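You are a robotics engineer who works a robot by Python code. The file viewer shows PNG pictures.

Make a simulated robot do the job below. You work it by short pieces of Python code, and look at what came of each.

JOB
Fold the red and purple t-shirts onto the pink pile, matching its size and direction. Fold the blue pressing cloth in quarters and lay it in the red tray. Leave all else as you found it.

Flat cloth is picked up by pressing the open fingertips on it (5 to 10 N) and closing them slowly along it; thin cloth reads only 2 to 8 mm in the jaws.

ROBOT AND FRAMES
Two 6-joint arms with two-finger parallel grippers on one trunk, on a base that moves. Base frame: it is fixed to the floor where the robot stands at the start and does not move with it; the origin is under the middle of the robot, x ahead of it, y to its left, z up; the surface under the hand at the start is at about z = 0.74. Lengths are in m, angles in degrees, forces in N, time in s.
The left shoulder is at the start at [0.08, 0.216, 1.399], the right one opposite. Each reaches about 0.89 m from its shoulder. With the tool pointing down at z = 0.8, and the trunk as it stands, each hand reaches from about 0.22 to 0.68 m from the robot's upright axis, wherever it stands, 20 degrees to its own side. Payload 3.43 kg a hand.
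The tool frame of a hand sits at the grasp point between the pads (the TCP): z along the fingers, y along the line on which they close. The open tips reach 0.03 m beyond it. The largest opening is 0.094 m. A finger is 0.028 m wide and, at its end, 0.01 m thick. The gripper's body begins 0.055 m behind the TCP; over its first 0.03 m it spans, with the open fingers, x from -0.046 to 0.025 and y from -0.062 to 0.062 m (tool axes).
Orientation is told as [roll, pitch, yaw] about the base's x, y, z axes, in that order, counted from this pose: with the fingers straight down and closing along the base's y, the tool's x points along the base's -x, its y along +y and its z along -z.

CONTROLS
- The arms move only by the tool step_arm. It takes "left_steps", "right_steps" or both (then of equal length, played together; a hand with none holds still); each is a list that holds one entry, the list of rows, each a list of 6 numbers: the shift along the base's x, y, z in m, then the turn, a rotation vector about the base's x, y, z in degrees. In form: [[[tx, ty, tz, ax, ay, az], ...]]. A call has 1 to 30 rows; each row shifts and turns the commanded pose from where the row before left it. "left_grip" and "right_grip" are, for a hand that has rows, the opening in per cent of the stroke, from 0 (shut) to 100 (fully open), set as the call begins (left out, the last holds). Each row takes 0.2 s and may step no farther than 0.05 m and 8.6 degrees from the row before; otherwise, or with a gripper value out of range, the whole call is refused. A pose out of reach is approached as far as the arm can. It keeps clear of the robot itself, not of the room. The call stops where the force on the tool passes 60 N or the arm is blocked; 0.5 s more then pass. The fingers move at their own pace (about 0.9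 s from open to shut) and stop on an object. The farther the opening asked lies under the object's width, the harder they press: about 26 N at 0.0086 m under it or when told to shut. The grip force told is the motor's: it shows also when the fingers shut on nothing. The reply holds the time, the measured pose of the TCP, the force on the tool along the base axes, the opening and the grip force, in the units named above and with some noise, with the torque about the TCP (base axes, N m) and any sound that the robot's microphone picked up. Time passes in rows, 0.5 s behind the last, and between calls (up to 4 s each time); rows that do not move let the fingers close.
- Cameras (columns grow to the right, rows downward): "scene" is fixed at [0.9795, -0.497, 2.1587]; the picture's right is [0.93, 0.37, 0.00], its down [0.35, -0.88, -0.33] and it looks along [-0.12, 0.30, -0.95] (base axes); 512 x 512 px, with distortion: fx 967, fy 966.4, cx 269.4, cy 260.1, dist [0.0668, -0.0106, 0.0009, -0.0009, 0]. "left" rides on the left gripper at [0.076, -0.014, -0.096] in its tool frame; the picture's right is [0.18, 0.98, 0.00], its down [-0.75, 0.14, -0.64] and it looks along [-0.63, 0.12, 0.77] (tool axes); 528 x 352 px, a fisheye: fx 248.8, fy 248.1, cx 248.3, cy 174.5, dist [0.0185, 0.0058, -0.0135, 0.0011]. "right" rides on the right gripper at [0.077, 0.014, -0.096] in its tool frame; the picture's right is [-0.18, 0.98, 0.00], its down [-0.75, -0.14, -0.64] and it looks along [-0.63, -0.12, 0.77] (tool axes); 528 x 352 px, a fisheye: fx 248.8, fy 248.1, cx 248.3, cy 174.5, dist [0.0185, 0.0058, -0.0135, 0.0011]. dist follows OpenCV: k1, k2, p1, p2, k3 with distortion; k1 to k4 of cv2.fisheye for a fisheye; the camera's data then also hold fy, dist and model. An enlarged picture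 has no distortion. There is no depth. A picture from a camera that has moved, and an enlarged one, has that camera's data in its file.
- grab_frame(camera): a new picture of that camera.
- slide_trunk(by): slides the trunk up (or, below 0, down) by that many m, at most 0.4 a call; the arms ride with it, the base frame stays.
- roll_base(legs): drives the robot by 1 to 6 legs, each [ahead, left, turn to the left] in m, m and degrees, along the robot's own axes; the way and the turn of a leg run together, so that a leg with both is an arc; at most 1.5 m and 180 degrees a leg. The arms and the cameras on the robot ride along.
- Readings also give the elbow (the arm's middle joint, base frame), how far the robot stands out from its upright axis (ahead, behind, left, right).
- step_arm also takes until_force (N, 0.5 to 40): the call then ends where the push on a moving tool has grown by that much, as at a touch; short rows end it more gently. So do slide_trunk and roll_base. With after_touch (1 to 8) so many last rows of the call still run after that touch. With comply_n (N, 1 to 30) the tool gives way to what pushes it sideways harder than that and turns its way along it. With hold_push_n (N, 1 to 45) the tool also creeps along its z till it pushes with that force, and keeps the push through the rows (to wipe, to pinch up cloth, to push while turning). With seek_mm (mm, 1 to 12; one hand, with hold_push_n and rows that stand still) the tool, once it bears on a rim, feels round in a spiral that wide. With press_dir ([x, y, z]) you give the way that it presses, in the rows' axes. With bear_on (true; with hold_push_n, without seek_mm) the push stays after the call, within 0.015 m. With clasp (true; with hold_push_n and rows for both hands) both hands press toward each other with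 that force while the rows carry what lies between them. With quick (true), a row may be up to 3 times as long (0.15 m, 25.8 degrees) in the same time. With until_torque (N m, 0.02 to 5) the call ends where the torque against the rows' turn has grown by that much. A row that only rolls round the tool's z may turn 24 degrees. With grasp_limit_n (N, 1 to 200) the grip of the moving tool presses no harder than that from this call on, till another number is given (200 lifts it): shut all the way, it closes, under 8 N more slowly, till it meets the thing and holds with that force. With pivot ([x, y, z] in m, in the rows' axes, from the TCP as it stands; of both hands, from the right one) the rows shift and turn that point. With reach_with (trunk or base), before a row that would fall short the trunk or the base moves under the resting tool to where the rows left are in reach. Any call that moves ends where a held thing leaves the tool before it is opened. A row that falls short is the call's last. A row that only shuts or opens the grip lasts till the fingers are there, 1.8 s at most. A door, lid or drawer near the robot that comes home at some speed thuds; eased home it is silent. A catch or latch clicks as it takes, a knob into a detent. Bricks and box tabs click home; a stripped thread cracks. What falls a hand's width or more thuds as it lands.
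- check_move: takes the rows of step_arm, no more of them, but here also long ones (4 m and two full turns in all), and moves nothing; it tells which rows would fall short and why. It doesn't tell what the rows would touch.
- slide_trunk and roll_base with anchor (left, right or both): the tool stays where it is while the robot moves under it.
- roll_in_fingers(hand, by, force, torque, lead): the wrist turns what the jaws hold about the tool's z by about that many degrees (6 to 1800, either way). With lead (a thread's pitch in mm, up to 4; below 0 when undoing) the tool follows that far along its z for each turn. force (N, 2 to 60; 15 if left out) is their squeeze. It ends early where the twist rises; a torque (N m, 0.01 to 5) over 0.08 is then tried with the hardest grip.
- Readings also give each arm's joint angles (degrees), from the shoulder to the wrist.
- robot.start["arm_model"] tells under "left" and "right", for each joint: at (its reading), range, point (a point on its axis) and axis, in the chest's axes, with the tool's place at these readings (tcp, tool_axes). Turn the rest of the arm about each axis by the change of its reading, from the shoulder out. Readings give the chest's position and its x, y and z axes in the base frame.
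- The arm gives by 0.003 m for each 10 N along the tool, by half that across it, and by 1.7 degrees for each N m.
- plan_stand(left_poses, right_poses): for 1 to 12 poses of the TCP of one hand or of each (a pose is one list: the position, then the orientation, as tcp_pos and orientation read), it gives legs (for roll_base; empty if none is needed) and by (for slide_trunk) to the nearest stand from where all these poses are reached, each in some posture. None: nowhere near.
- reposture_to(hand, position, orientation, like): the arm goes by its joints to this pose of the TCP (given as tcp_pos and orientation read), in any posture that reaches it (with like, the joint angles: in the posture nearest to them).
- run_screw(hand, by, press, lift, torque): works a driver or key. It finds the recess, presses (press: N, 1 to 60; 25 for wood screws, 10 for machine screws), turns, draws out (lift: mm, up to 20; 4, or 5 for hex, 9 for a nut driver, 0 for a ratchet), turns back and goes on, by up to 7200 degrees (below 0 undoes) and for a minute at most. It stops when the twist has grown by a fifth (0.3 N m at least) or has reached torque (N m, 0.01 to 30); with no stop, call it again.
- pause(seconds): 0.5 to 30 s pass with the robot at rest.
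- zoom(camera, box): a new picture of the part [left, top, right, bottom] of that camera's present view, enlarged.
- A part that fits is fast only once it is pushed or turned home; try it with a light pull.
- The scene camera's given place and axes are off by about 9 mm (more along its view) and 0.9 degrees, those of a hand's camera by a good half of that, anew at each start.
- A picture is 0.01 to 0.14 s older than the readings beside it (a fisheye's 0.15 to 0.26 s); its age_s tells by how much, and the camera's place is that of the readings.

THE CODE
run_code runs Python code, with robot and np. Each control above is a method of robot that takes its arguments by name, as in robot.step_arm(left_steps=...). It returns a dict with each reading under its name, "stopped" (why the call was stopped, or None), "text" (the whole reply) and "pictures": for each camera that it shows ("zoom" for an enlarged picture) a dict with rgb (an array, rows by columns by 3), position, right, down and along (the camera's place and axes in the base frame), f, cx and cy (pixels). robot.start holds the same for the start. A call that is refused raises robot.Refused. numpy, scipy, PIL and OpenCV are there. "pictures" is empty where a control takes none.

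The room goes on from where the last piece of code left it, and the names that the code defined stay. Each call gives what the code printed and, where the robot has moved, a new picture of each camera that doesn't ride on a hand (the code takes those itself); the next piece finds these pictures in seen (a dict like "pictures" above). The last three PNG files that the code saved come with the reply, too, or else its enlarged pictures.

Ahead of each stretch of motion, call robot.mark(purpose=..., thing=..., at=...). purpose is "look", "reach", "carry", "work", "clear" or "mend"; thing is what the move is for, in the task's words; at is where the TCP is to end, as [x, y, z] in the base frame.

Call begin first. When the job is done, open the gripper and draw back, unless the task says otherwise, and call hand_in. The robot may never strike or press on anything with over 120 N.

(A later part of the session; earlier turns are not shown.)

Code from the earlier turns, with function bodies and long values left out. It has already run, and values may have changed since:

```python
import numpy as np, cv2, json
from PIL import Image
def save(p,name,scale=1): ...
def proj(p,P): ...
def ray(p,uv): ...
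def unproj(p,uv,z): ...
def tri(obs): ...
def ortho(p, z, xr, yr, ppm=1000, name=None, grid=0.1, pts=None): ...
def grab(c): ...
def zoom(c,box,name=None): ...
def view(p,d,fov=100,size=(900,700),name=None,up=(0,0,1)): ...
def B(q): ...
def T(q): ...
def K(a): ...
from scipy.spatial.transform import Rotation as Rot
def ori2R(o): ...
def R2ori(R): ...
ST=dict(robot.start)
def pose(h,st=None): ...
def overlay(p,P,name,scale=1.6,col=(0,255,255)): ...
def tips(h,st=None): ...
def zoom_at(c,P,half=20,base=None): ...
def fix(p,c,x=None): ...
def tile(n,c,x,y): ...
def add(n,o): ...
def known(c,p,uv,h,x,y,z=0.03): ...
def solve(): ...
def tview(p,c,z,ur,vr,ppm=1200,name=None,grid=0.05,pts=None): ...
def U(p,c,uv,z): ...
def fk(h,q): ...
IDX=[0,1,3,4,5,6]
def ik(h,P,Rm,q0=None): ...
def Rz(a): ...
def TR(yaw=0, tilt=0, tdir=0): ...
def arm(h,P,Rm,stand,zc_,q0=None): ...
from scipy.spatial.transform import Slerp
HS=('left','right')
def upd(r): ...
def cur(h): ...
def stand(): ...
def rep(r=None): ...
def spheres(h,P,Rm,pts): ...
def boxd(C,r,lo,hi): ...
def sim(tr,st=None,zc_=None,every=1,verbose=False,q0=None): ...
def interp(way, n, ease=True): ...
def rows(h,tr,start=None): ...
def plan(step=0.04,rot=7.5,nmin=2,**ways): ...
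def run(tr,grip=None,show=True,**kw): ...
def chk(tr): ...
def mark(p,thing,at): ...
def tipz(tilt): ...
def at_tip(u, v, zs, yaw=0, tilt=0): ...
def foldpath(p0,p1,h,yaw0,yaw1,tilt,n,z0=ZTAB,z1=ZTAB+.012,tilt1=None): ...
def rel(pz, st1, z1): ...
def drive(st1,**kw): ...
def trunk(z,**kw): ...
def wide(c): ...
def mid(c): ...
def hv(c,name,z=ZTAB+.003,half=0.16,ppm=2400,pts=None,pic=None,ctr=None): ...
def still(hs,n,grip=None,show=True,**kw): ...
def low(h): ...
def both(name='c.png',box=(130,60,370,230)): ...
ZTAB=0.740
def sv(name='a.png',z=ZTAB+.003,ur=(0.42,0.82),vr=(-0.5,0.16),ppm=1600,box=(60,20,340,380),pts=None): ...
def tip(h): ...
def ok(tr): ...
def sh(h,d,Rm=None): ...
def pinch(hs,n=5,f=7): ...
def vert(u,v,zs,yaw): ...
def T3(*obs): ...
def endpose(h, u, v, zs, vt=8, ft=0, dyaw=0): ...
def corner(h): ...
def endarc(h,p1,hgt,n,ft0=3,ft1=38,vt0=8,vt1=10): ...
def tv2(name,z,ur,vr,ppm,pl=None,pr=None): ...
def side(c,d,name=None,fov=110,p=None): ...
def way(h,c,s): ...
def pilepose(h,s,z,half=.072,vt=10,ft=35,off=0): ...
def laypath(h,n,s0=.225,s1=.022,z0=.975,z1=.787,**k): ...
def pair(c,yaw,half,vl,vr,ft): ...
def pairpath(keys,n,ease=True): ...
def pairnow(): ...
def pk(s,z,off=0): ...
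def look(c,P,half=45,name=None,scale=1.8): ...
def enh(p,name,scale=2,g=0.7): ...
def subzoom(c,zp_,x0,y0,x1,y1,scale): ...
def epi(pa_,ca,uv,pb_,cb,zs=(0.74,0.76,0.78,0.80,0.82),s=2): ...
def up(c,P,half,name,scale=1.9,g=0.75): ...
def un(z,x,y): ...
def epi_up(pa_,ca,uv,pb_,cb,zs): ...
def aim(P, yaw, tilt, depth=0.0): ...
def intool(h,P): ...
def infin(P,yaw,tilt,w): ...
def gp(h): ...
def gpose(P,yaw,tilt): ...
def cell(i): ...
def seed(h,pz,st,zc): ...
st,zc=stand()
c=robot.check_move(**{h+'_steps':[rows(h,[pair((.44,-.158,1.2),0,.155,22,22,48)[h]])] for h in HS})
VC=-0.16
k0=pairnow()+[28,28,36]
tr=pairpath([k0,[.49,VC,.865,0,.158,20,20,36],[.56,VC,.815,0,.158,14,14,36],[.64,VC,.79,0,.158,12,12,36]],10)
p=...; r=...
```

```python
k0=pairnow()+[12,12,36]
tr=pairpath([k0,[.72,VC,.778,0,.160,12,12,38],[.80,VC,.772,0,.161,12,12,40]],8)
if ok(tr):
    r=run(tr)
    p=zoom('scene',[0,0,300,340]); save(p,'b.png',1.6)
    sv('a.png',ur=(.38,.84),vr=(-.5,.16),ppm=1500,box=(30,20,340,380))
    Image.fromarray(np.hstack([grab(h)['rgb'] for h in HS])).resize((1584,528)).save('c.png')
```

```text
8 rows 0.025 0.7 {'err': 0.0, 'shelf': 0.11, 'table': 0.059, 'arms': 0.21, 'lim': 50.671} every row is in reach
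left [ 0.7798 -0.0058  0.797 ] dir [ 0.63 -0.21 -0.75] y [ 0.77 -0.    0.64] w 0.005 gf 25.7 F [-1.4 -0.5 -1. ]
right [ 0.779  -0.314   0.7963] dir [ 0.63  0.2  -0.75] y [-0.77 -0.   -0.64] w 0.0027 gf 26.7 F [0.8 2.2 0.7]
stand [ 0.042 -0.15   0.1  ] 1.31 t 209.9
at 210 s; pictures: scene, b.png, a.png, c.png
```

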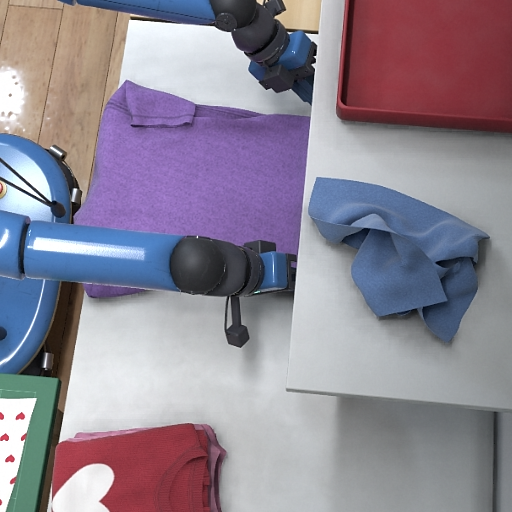

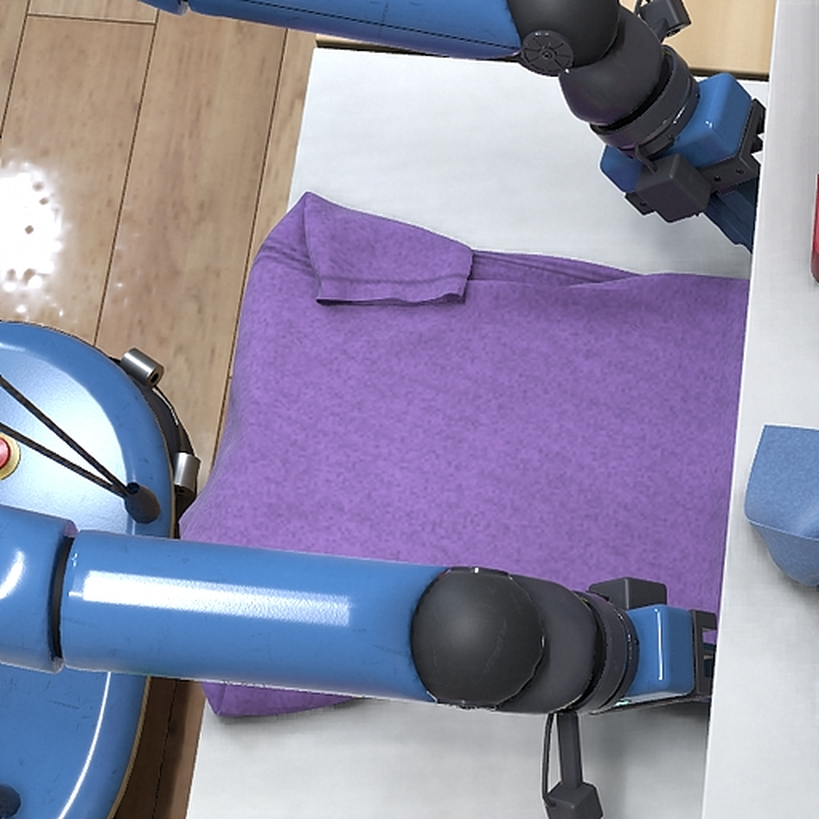

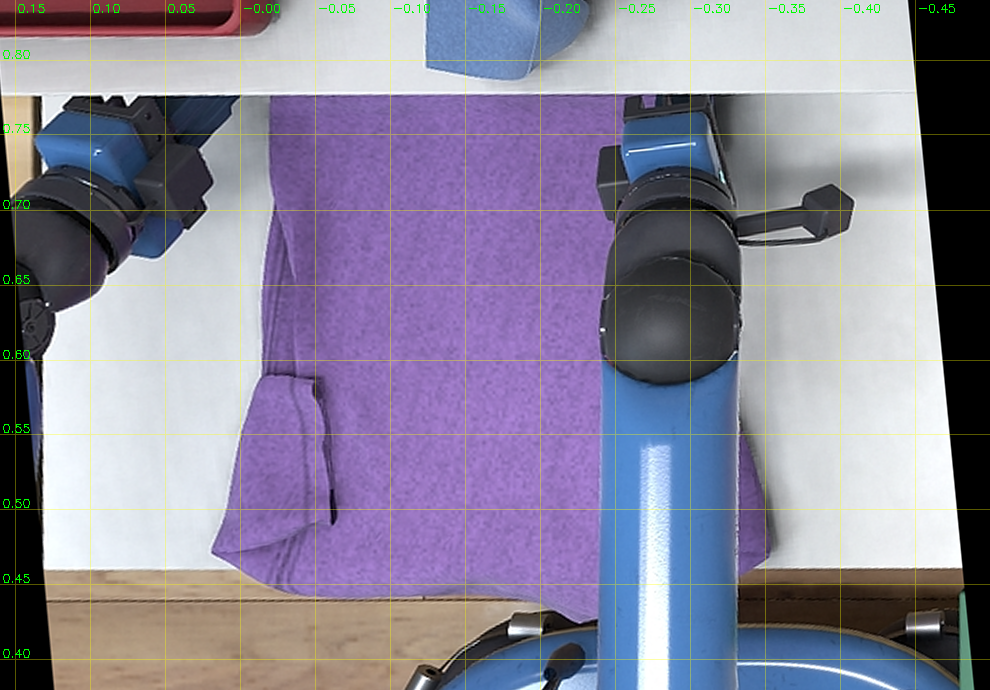

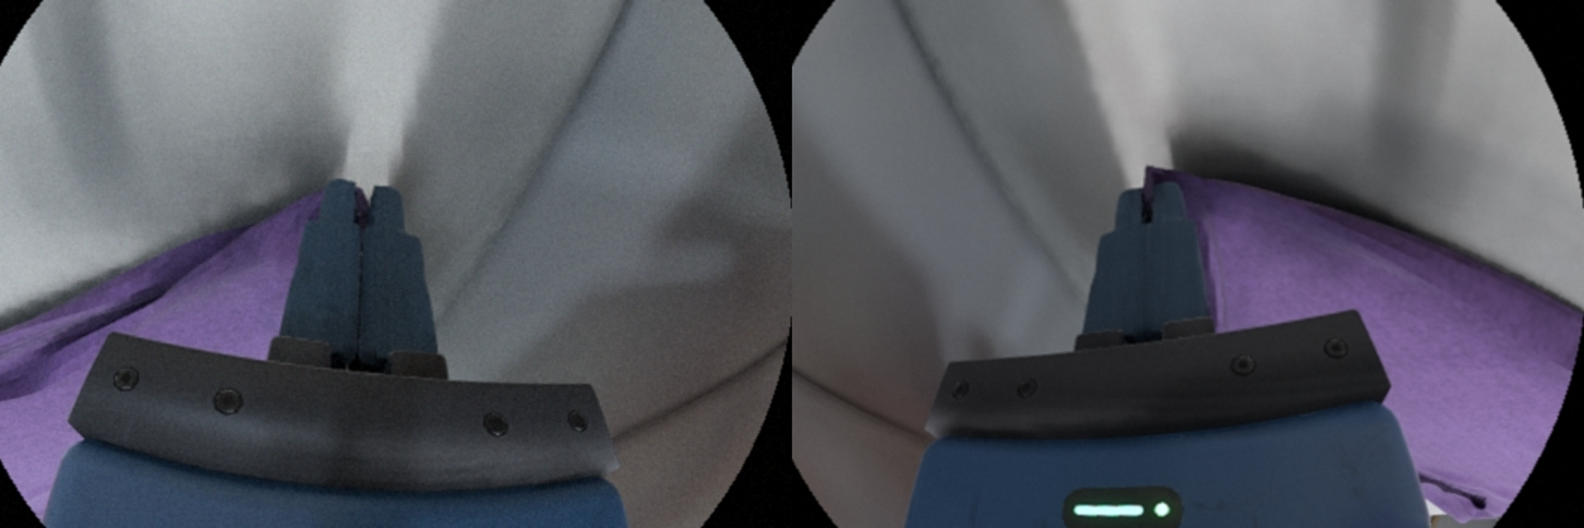

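```python
mark('work','purple t-shirt',(.905,-.01,.797))
r=drive((0.17,-0.152,0))
p=zoom('scene',[40,20,330,340]); save(p,'b.png',1.6)
sv('a.png',ur=(.38,.84),vr=(-.5,.16),ppm=1500,box=(30,20,340,380))
Image.fromarray(np.hstack([grab(h)['rgb'] for h in HS])).resize((1584,528)).save('c.png')
```

```text
left [ 0.907  -0.0083  0.7975] dir [ 0.63 -0.21 -0.75] y [ 0.77 -0.    0.64] w 0.005 gf 25.7 F [-0.6  0.5 -1.2]
right [ 0.9062 -0.3168  0.7971] dir [ 0.63  0.2  -0.75] y [-0.76  0.   -0.64] w 0.0027 gf 26.2 F [0.3 1.2 2.8]
stand [ 0.168 -0.152  0.3  ] 1.31 t 212.1
at 212 s; pictures: scene, b.png, a.png, c.png
```

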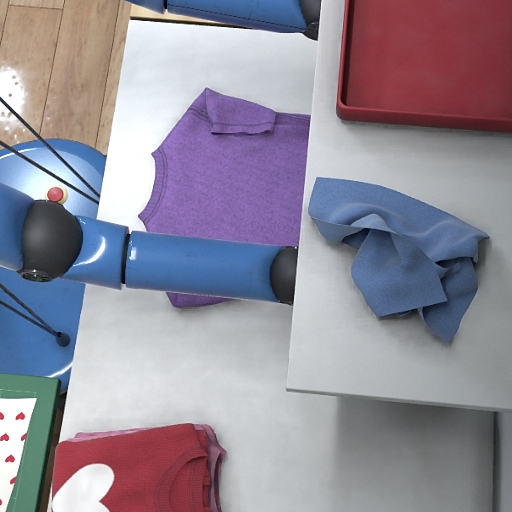

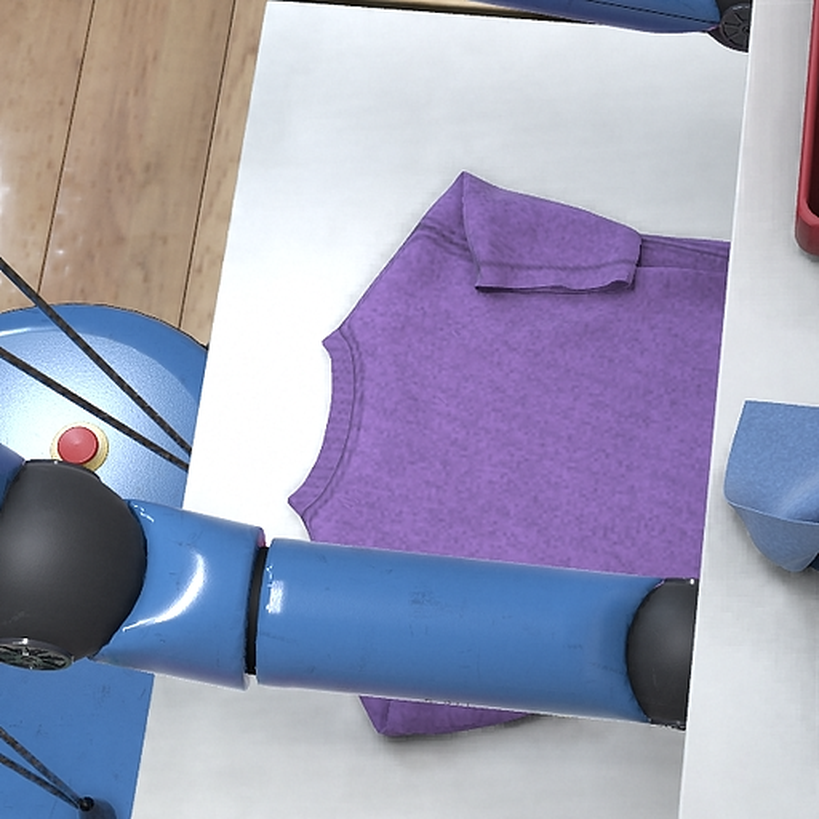

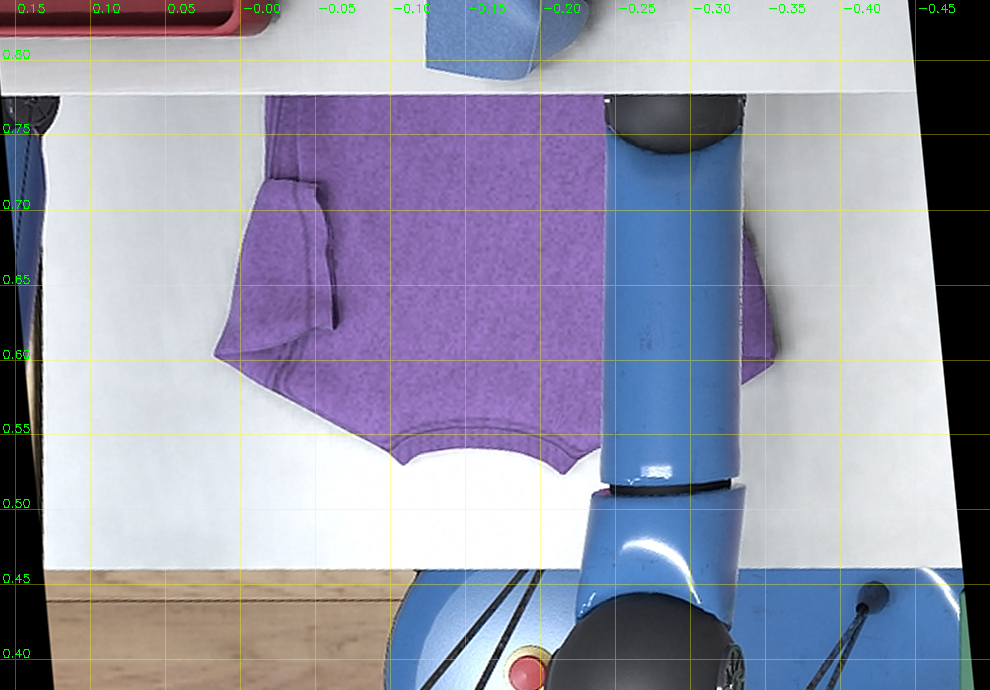

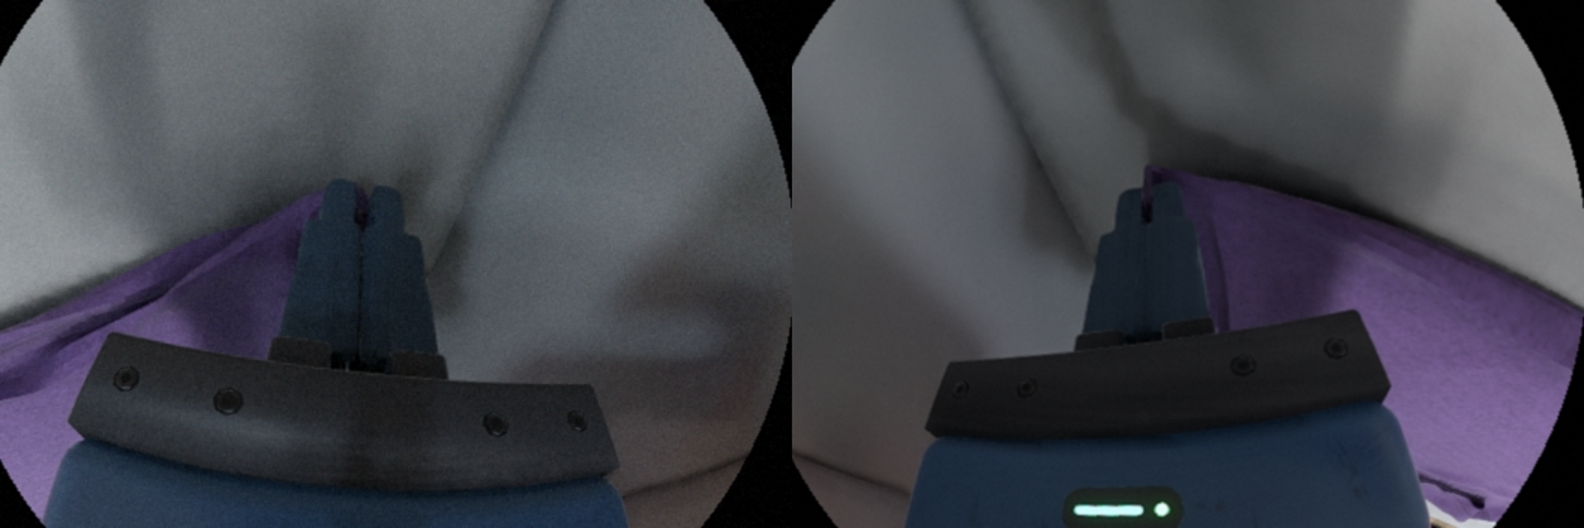

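```python
cl,cr=corner('left'),corner('right'); print(cl,cr)
def rel_way(h,c):
    return [endpose(h,c[0]+d,c[1],z,12,ft) for d,z,ft in[(.002,.766,40),(.008,.766,41),(.018,.767,42),(.030,.768,44),(.043,.769,46),(.054,.772,48),(.060,.782,50),(.056,.80,50)]]
tr={'left':rel_way('left',cl),'right':rel_way('right',cr)}
sim(tr,every=2,verbose=True)
if ok(tr):
    mark('clear','purple t-shirt',tr['left'][-1][0]); run(tr,grip=32)
    Image.fromarray(np.vstack([side('left',(-.1,-1,-.9))['rgb'],side('right',(-.1,1,-.9))['rgb']])).save('c.png')
    tv2('a.png',ZTAB+.003,(0.70,1.04),(-0.38,0.06),1500)
```

```text
[ 0.92774409 -0.00151679  0.77287327] [ 0.92687457 -0.32398121  0.77254122]
0 l q[ -4  32  50  15 -43 -98] e0.000 sh0.048 tb0.053 r q[   0   31   52   17  -44 -102] e0.000 sh0.048 tb0.053 arms 0.216
2 l q[  -4   35   44   16  -38 -100] e0.000 sh0.050 tb0.050 r q[   0   34   46   18  -39 -104] e0.000 sh0.051 tb0.050 arms 0.216
4 l q[  -3   41   32   21  -28 -107] e0.000 sh0.049 tb0.045 r q[   0   39   35   23  -30 -110] e0.000 sh0.050 tb0.045 arms 0.216
6 l q[  -3   44   26   27  -22 -113] e0.000 sh0.045 tb0.050 r q[   0   42   30   28  -25 -116] e0.000 sh0.046 tb0.050 arms 0.216
7 l q[  -3   39   39   20  -29 -106] e0.000 sh0.034 tb0.068 r q[   0   38   41   23  -31 -109] e0.000 sh0.036 tb0.068 arms 0.216
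8 rows 0.018 2.0 {'err': 0.0, 'shelf': 0.034, 'table': 0.044, 'arms': 0.216, 'lim': 21.854} every row is in reach
left [ 0.9597 -0.0081  0.8204] dir [ 0.75 -0.21 -0.63] y [ 0.65 -0.    0.76] w 0.03 gf 0.1 F [ 0.   0.4 -1.9]
right [ 0.9586 -0.3166  0.8203] dir [ 0.75  0.21 -0.63] y [-0.64 -0.   -0.77] w 0.0296 gf 0.0 F [-0.6  0.2  1.3]
stand [ 0.169 -0.152  0.3  ] 1.31 t 214.5
at 214 s; pictures: scene, c.png, a.png
```

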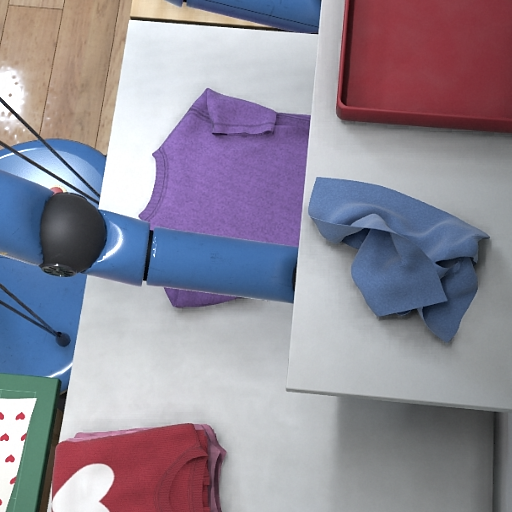

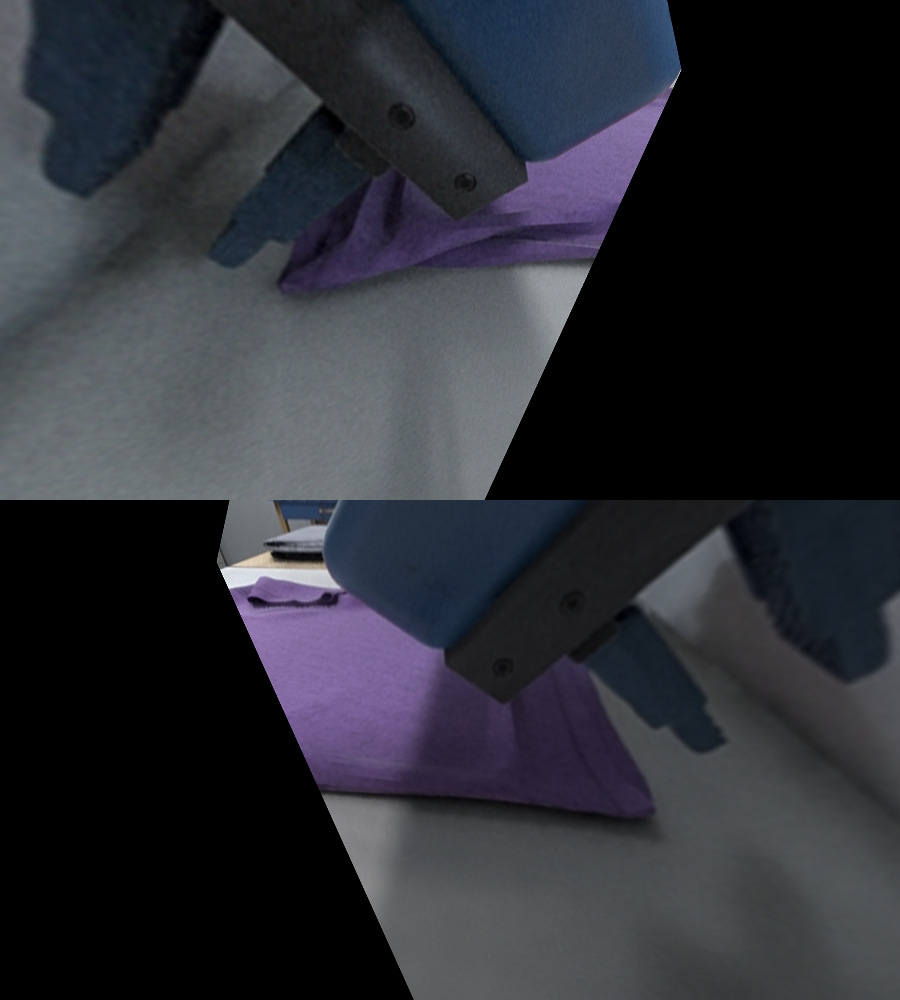

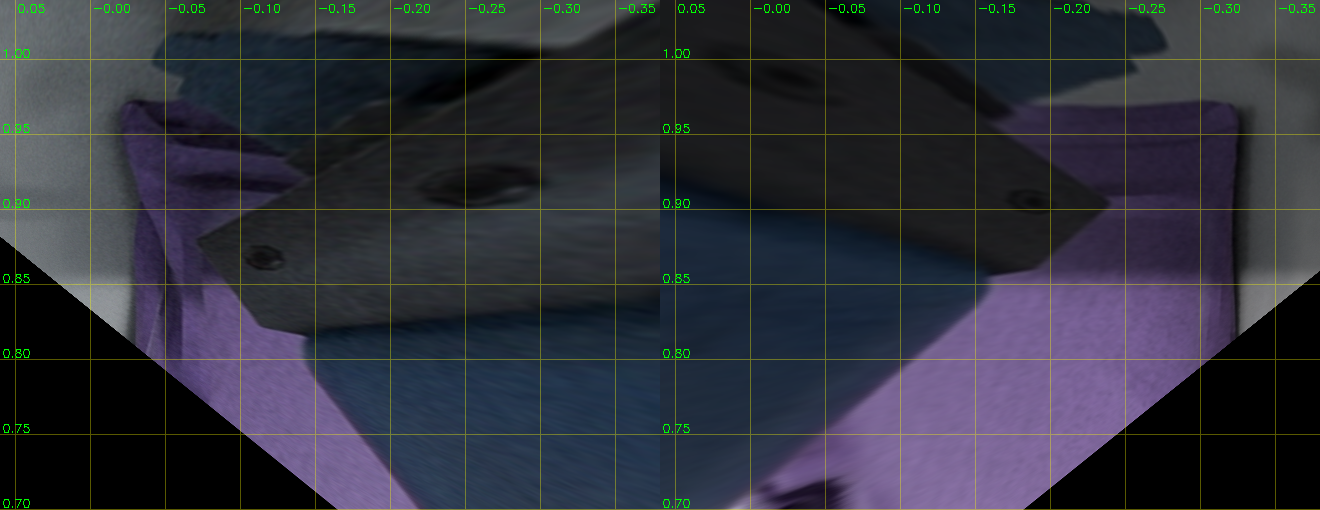

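```python
def upv(c,P,half,name,d=None,fov=50,size=(1000,700),g=.7,upv_=(0,0,1)):
    z=look(c,P,half); q=fix(z,c); v=view(q,B(P)-q['position'],fov,size,up=B(upv_))
    a=v['rgb'].astype(np.float32); hi=np.percentile(a[a>0],92); Image.fromarray((np.clip(a/hi,0,1)**g*255).astype(np.uint8)).save(name); return v
v1=upv('left',(.90,-.03,.745),150,'a.png',fov=70)
z=zoom('scene',[190,75,320,175]); enh(z,'b.png',2,.9)
tview(z,'scene',ZTAB+.004,(.55,.8),(-.12,.06),3600,'c.png')
```

```text
at 214 s; pictures: a.png, b.png, c.png
```

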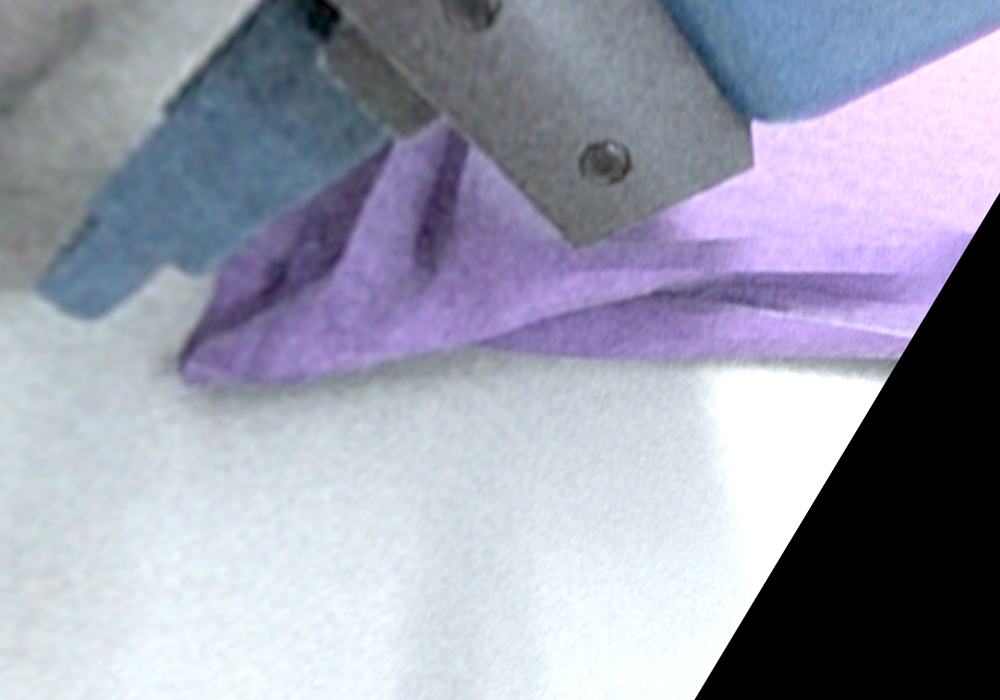

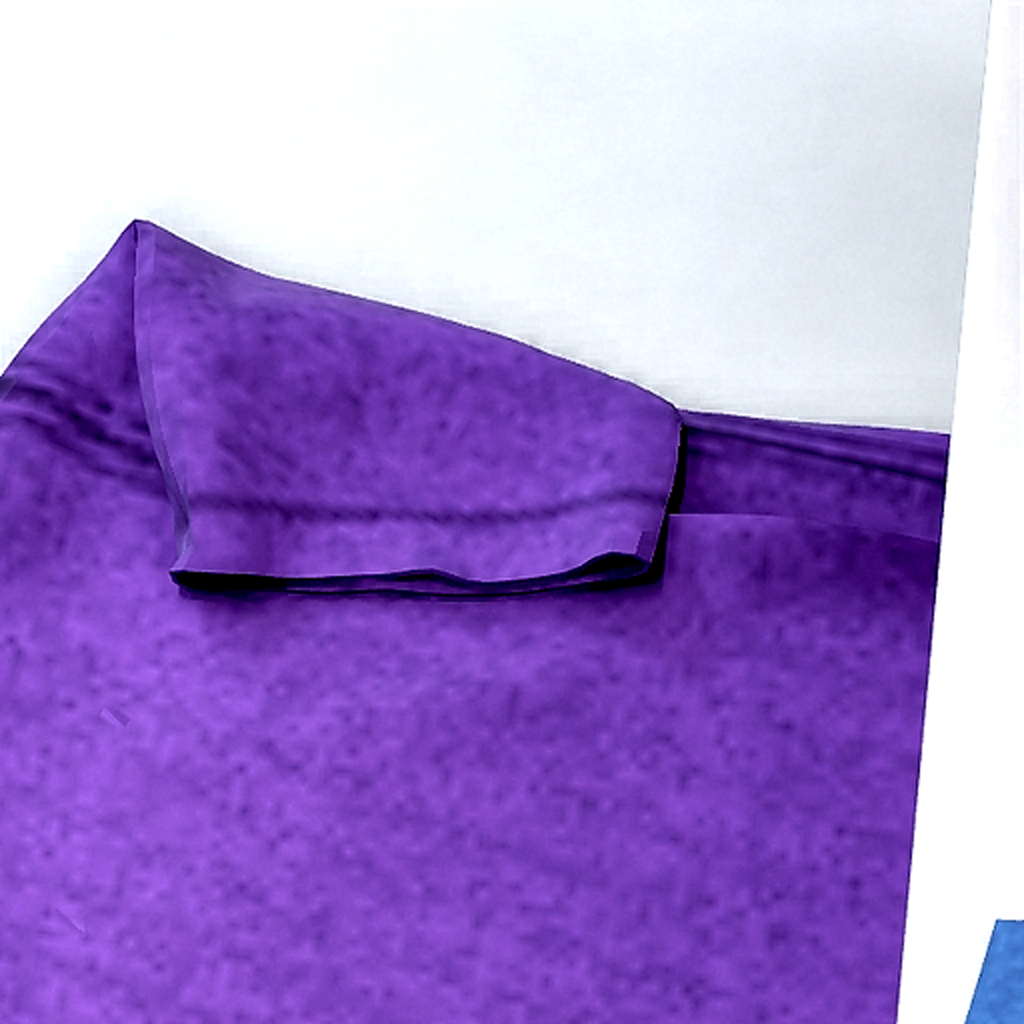

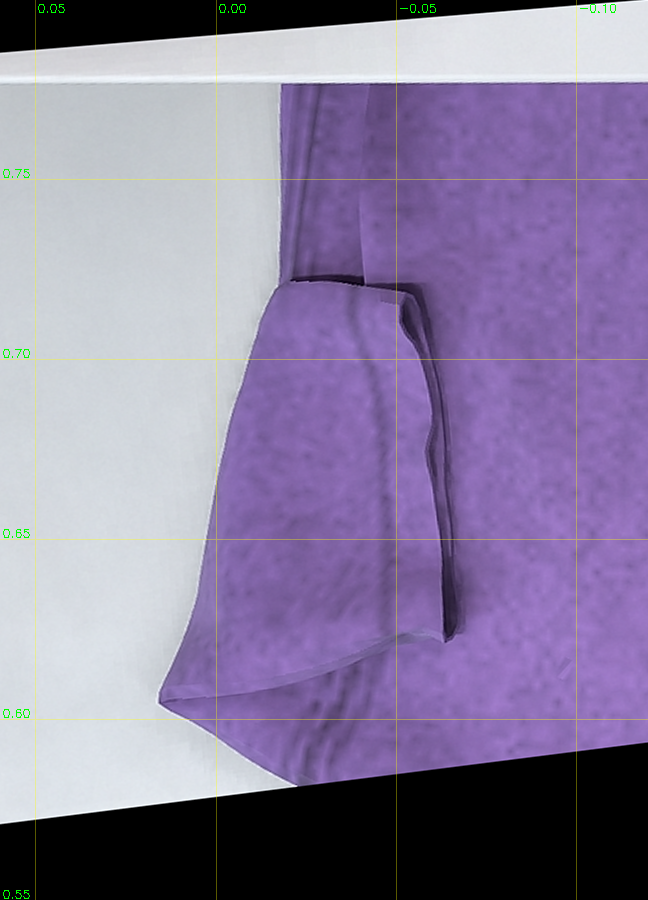

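```python
res=[]
for st in [(0.169,-0.152,0),(0.20,-0.165,0)]:
  for zc in (1.27,1.31):
    for uf in (.945,):
     for yf,tf in [(-20,46),(-35,46)]:
      for yn,tn in [(5,40),(25,40),(40,30)]:
        tr={'left':[at_tip(uf,-.035,ZTAB+.003,yf,tf)]+foldpath((uf,-.035),(uf,-.125),.034,yf,yf,tf,4),
            'right':[at_tip(.63,-.005,ZTAB+.003,yn,tn)]+foldpath((.63,-.005),(.63,-.145),.055,yn,0,tn,4)}
        q0={h:seed(h,tr[h][0],st,zc) for h in HS}
        s=sim(tr,st,zc,every=2,q0=q0); print(st,zc,yf,tf,yn,tn,s)
```

```text
(0.169, -0.152, 0) 1.27 -20 46 5 40 {'err': 0.0, 'shelf': 0.041, 'table': 0.022, 'arms': -0.02, 'lim': 33.046}
(0.169, -0.152, 0) 1.27 -20 46 25 40 {'err': 0.0, 'shelf': 0.041, 'table': 0.022, 'arms': 0.013, 'lim': 37.811}
(0.169, -0.152, 0) 1.27 -20 46 40 30 {'err': 0.0, 'shelf': 0.041, 'table': 0.022, 'arms': 0.003, 'lim': 29.046}
(0.169, -0.152, 0) 1.27 -35 46 5 40 {'err': 0.0, 'shelf': 0.038, 'table': 0.022, 'arms': 0.01, 'lim': 33.046}
(0.169, -0.152, 0) 1.27 -35 46 25 40 {'err': 0.0, 'shelf': 0.038, 'table': 0.022, 'arms': 0.038, 'lim': 33.112}
(0.169, -0.152, 0) 1.27 -35 46 40 30 {'err': 0.0, 'shelf': 0.038, 'table': 0.022, 'arms': 0.031, 'lim': 29.046}
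(0.169, -0.152, 0) 1.31 -20 46 5 40 {'err': 0.0, 'shelf': 0.038, 'table': 0.022, 'arms': 0.01, 'lim': 16.773}
(0.169, -0.152, 0) 1.31 -20 46 25 40 {'err': 0.0, 'shelf': 0.038, 'table': 0.022, 'arms': 0.029, 'lim': 16.773}
(0.169, -0.152, 0) 1.31 -20 46 40 30 {'err': 0.0, 'shelf': 0.038, 'table': 0.022, 'arms': 0.021, 'lim': 16.773}
(0.169, -0.152, 0) 1.31 -35 46 5 40 {'err': 0.008, 'shelf': 0.029, 'table': 0.022, 'arms': 0.037, 'lim': 10.491}
(0.169, -0.152, 0) 1.31 -35 46 25 40 {'err': 0.008, 'shelf': 0.029, 'table': 0.022, 'arms': 0.057, 'lim': 10.491}
(0.169, -0.152, 0) 1.31 -35 46 40 30 {'err': 0.008, 'shelf': 0.029, 'table': 0.022, 'arms': 0.046, 'lim': 10.491}
(0.2, -0.165, 0) 1.27 -20 46 5 40 {'err': 0.0, 'shelf': 0.041, 'table': 0.022, 'arms': -0.042, 'lim': 30.49}
(0.2, -0.165, 0) 1.27 -20 46 25 40 {'err': 0.0, 'shelf': 0.041, 'table': 0.022, 'arms': -0.001, 'lim': 35.684}
(0.2, -0.165, 0) 1.27 -20 46 40 30 {'err': 0.0, 'shelf': 0.041, 'table': 0.022, 'arms': -0.011, 'lim': 27.703}
(0.2, -0.165, 0) 1.27 -35 46 5 40 {'err': 0.0, 'shelf': 0.041, 'table': 0.022, 'arms': -0.021, 'lim': 30.49}
(0.2, -0.165, 0) 1.27 -35 46 25 40 {'err': 0.0, 'shelf': 0.041, 'table': 0.022, 'arms': 0.018, 'lim': 35.684}
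(0.2, -0.165, 0) 1.27 -35 46 40 30 {'err': 0.0, 'shelf': 0.041, 'table': 0.022, 'arms': 0.016, 'lim': 27.703}
(0.2, -0.165, 0) 1.31 -20 46 5 40 {'err': 0.0, 'shelf': 0.041, 'table': 0.022, 'arms': -0.009, 'lim': 36.576}
(0.2, -0.165, 0) 1.31 -20 46 25 40 {'err': 0.0, 'shelf': 0.041, 'table': 0.022, 'arms': 0.018, 'lim': 42.108}
(0.2, -0.165, 0) 1.31 -20 46 40 30 {'err': 0.0, 'shelf': 0.041, 'table': 0.022, 'arms': 0.008, 'lim': 34.619}
(0.2, -0.165, 0) 1.31 -35 46 5 40 {'err': 0.0, 'shelf': 0.036, 'table': 0.022, 'arms': 0.014, 'lim': 36.576}
(0.2, -0.165, 0) 1.31 -35 46 25 40 {'err': 0.0, 'shelf': 0.036, 'table': 0.022, 'arms': 0.037, 'lim': 37.282}
(0.2, -0.165, 0) 1.31 -35 46 40 30 {'err': 0.0, 'shelf': 0.036, 'table': 0.022, 'arms': 0.034, 'lim': 34.619}
at 214 s; pictures: none, as the robot has not moved
```

```python
hL=at_tip(.925,-.02,ZTAB+.05,-25,46); hR=at_tip(.63,-.03,ZTAB+.06,25,38)
def mixR(a,b,t): return Slerp([0,1],Rot.from_matrix([a,b]))(t).as_matrix()
cR=cur('right')
tr=plan(step=.04,rot=7.5,left=[hL],right=[(np.array([.84,-.28,.835]),mixR(cR[1],hR[1],.25)),(np.array([.69,-.19,.84]),mixR(cR[1],hR[1],.65)),hR])
sim(tr,every=3,verbose=True)
if ok(tr):
    mark('reach','purple t-shirt',hR[0]); run(tr,grip=36)
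    sv('a.png',ur=(.46,.80),vr=(-.42,.10),ppm=1900,box=(90,50,330,350))
    v1=upv('left',(.92,-.04,.745),130,'b.png',fov=70)
    both('c.png',box=(60,0,460,260))
```

```text
0 l q[  -3   39   40   19  -30 -102] e0.000 sh0.033 tb0.069 r q[  -1   33   50   19  -35 -102] e0.000 sh0.038 tb0.071 arms 0.212
3 l q[ -3  37  43  18 -34 -89] e0.000 sh0.033 tb0.073 r q[ -4  19  76  10 -48 -81] e0.000 sh0.045 tb0.086 arms 0.203
6 l q[ -3  35  47  19 -38 -73] e0.000 sh0.032 tb0.080 r q[-11   6  97   3 -58 -54] e0.000 sh0.093 tb0.101 arms 0.192
9 l q[ -3  34  51  20 -41 -56] e0.000 sh0.030 tb0.075 r q[-24  -2 108  -4 -64 -23] e0.000 sh0.146 tb0.106 arms 0.152
12 l q[ -2  32  54  22 -44 -43] e0.000 sh0.029 tb0.070 r q[-38  -1 106 -11 -68   5] e0.000 sh0.179 tb0.102 arms 0.085
15 l q[ -2  31  56  23 -45 -33] e0.000 sh0.029 tb0.069 r q[-47   4 100 -14 -69  23] e0.000 sh0.191 tb0.098 arms 0.032
16 rows 0.039 6.3 {'err': 0.0, 'shelf': 0.029, 'table': 0.069, 'arms': 0.032, 'lim': 37.758} every row is in reach
left [ 0.9148 -0.0147  0.8196] dir [ 0.65 -0.3  -0.69] y [0.42 0.91 0.  ] w 0.034 gf 0.1 F [ 1.1  0.7 -0.8]
right [ 0.6232 -0.033   0.8316] dir [ 0.56  0.26 -0.79] y [-0.42  0.91 -0.  ] w 0.0336 gf 0.2 F [-0.6  1.7  2.2]
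stand [ 0.17  -0.151  0.3  ] 1.31 t 218.1
at 218 s; pictures: scene, a.png, b.png, c.png
```

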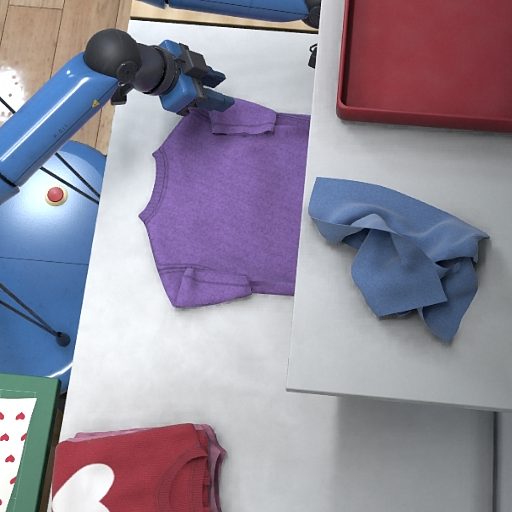

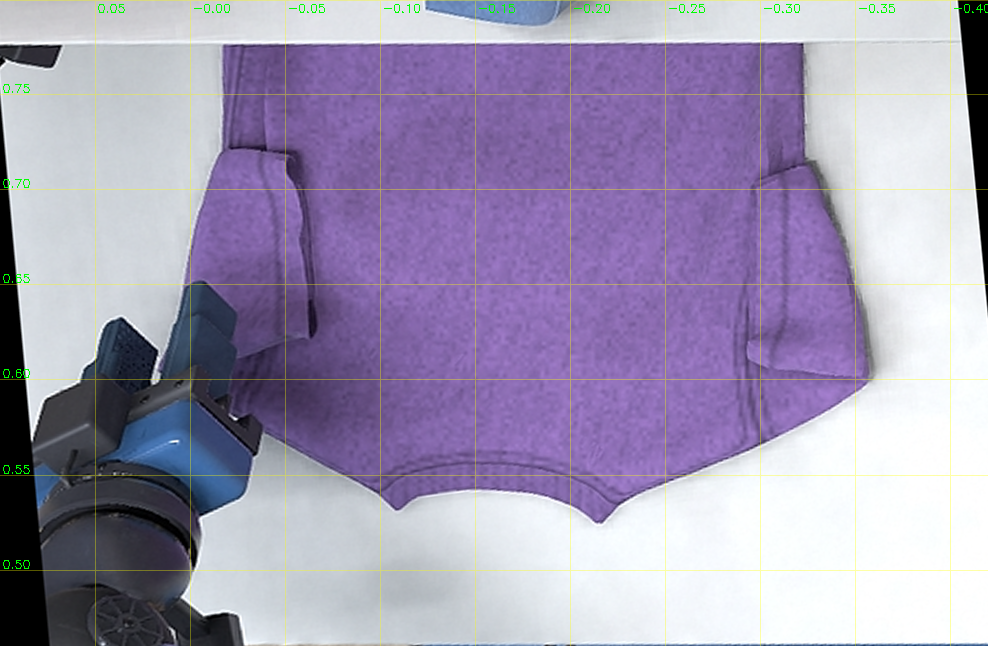

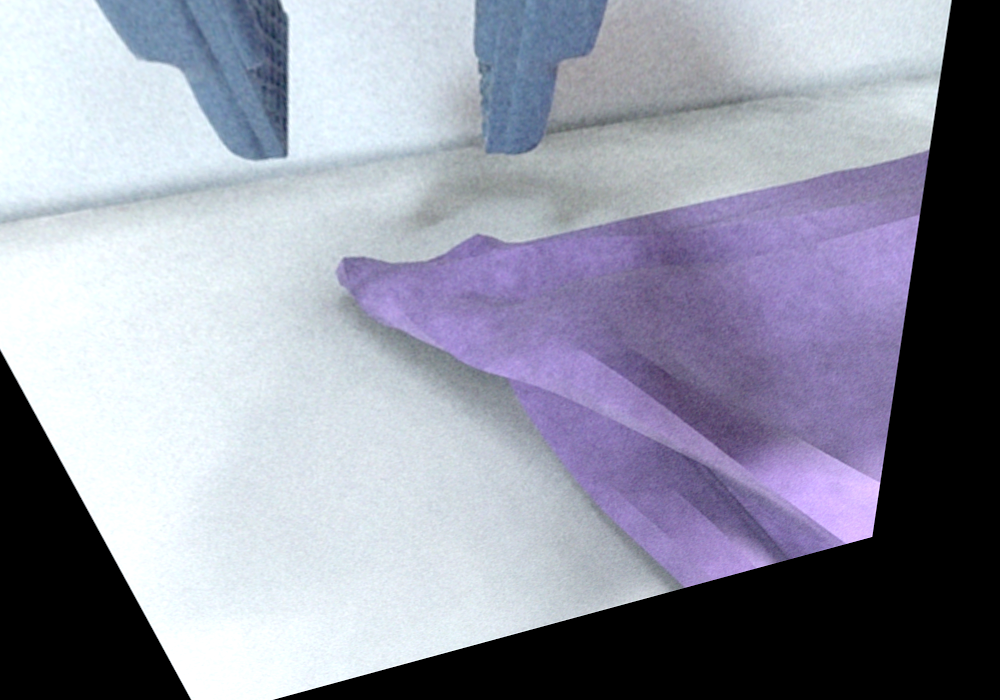

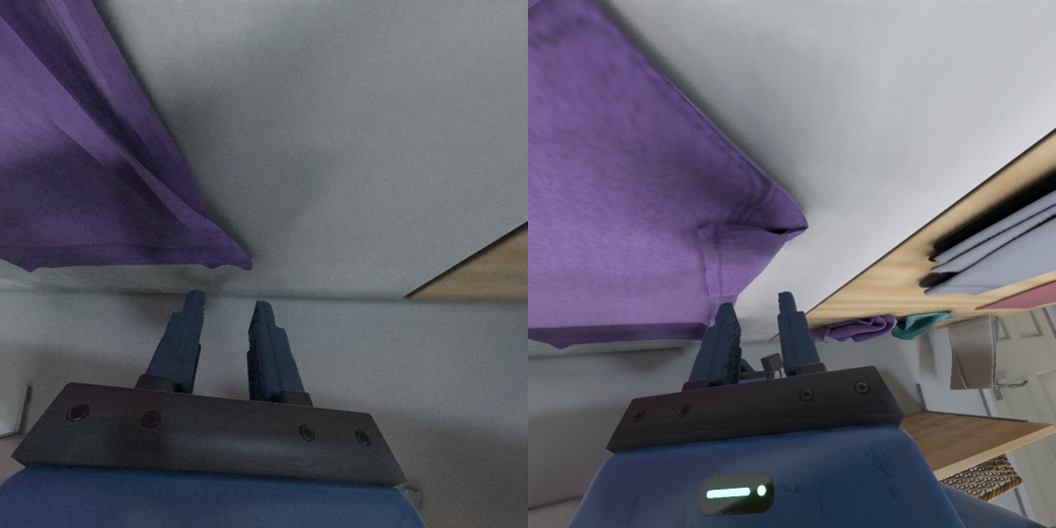

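```python
pl=zoom('left',[60,0,330,200]); tview(pl,'left',ZTAB+.002,(0.82,1.02),(-0.16,0.04),4000,'a.png')
im=np.array(Image.open('a.png')).astype(np.float32); Image.fromarray(np.clip(im*2.0,0,255).astype(np.uint8)).save('a.png')
pr=zoom('right',[90,30,350,220]); tview(pr,'right',ZTAB+.006,(0.55,.80),(-0.14,0.06),3600,'b.png')
def pix(v,uv,z): return T(unproj(v,uv,z)).round(4)
print('corner',[pix(v1,(342,270),z) for z in(.742,.75,.756)],'lower edge',pix(v1,(510,380),.742),pix(v1,(590,505),.742),pix(v1,(680,585),.742))
```

```text
corner [array([ 0.9823, -0.0255,  0.742 ]), array([ 0.9656, -0.0207,  0.75  ]), array([ 0.9531, -0.017 ,  0.756 ])] lower edge [ 0.9127 -0.0382  0.742 ] [ 0.874  -0.0309  0.742 ] [ 0.8539 -0.0326  0.742 ]
at 218 s; pictures: a.png, b.png
```

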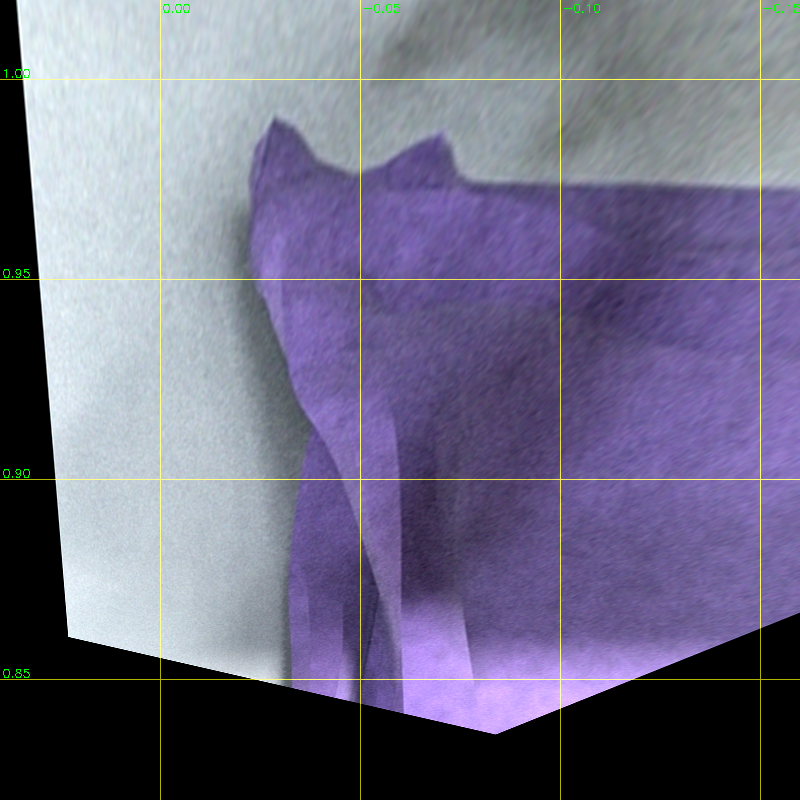

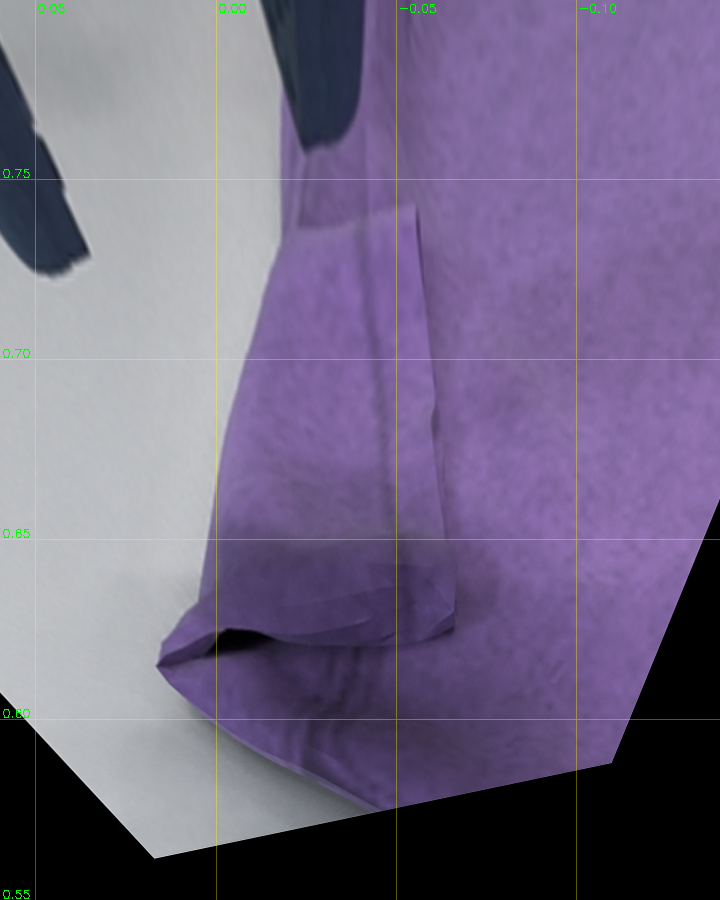

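```python
gL=at_tip(.925,-.039,ZTAB+.009,-25,45); gR=at_tip(.640,-.009,ZTAB+.014,19,38)
tr=plan(step=.015,left=[at_tip(.925,-.032,ZTAB+.03,-25,45),gL],right=[at_tip(.638,-.010,ZTAB+.035,20,38),gR])
if ok(tr):
    mark('reach','purple t-shirt',gR[0]); run(tr,grip=40)
    still(HS,6,hold_push_n=7,press_dir=[0,0,-1]); print([round(low(h),4) for h in HS])
    both('c.png',box=(130,60,370,230))
```

```text
5 rows 0.013 1.9 {'err': 0.0, 'shelf': 0.035, 'table': 0.031, 'arms': 0.005, 'lim': 40.819} every row is in reach
left [ 0.9139 -0.0342  0.7797] dir [ 0.64 -0.3  -0.71] y [ 0.42  0.91 -0.01] w 0.038 gf 0.0 F [ 0.2  2.2 -0.5]
right [ 0.6326 -0.0118  0.786 ] dir [ 0.58  0.2  -0.79] y [-0.33  0.94  0.  ] w 0.0378 gf 0.1 F [0.5 0.3 1.7]
stand [ 0.17  -0.151  0.3  ] 1.31 t 219.6
left [ 0.9142 -0.0341  0.7725] dir [ 0.64 -0.31 -0.7 ] y [ 0.42  0.91 -0.01] w 0.038 gf 0.0 F [-0.1  1.3  7.7]
right [ 0.6313 -0.0126  0.7778] dir [ 0.58  0.2  -0.79] y [-0.33  0.94  0.  ] w 0.0378 gf 0.1 F [-1.   0.1  0.9]
stand [ 0.168 -0.152  0.3  ] 1.31 t 221.1
[np.float64(0.7417), np.float64(0.7458)]
at 221 s; pictures: scene, c.png
```

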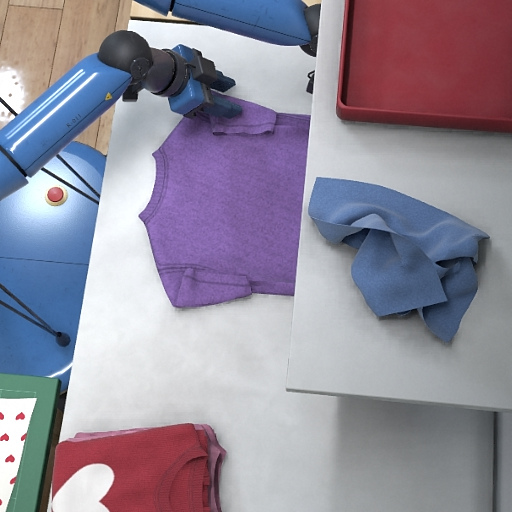

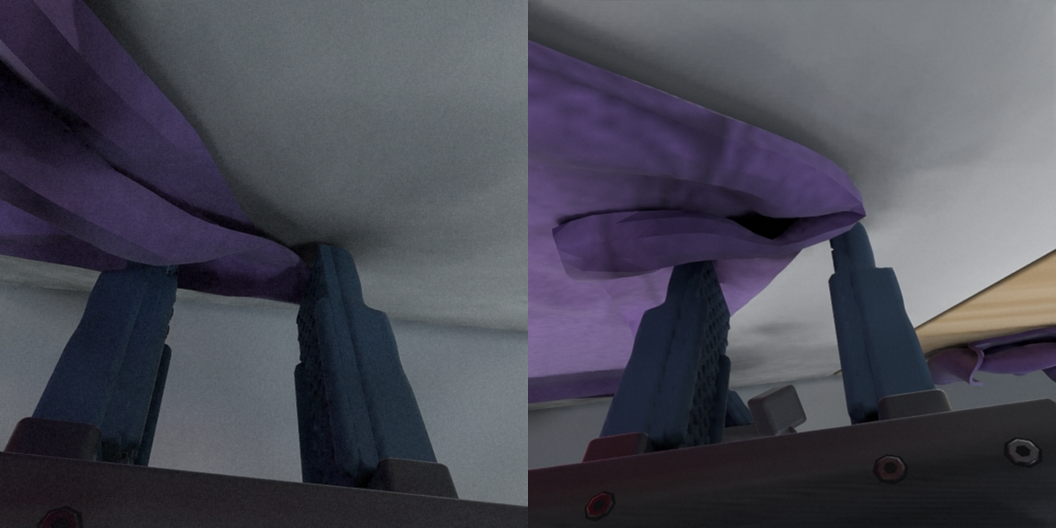

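```python
pinch(HS,3); both('c.png',box=(130,60,370,230))
sv('a.png',ur=(.46,.80),vr=(-.42,.10),ppm=1900,box=(90,50,330,350))
```

```text
low [np.float64(0.7418), np.float64(0.7436)] [6.1, 7.0]
left [ 0.9142 -0.0345  0.7726] dir [ 0.65 -0.3  -0.7 ] y [ 0.42  0.91 -0.  ] w 0.0042 gf 7.8 F [0.4 1.1 6.7]
right [ 0.6321 -0.0117  0.7756] dir [ 0.58  0.2  -0.79] y [-0.33  0.95  0.  ] w 0.0038 gf 26.6 F [1.4 0.7 7. ]
stand [ 0.168 -0.152  0.3  ] 1.31 t 227.9
at 228 s; pictures: scene, c.png, a.png
```

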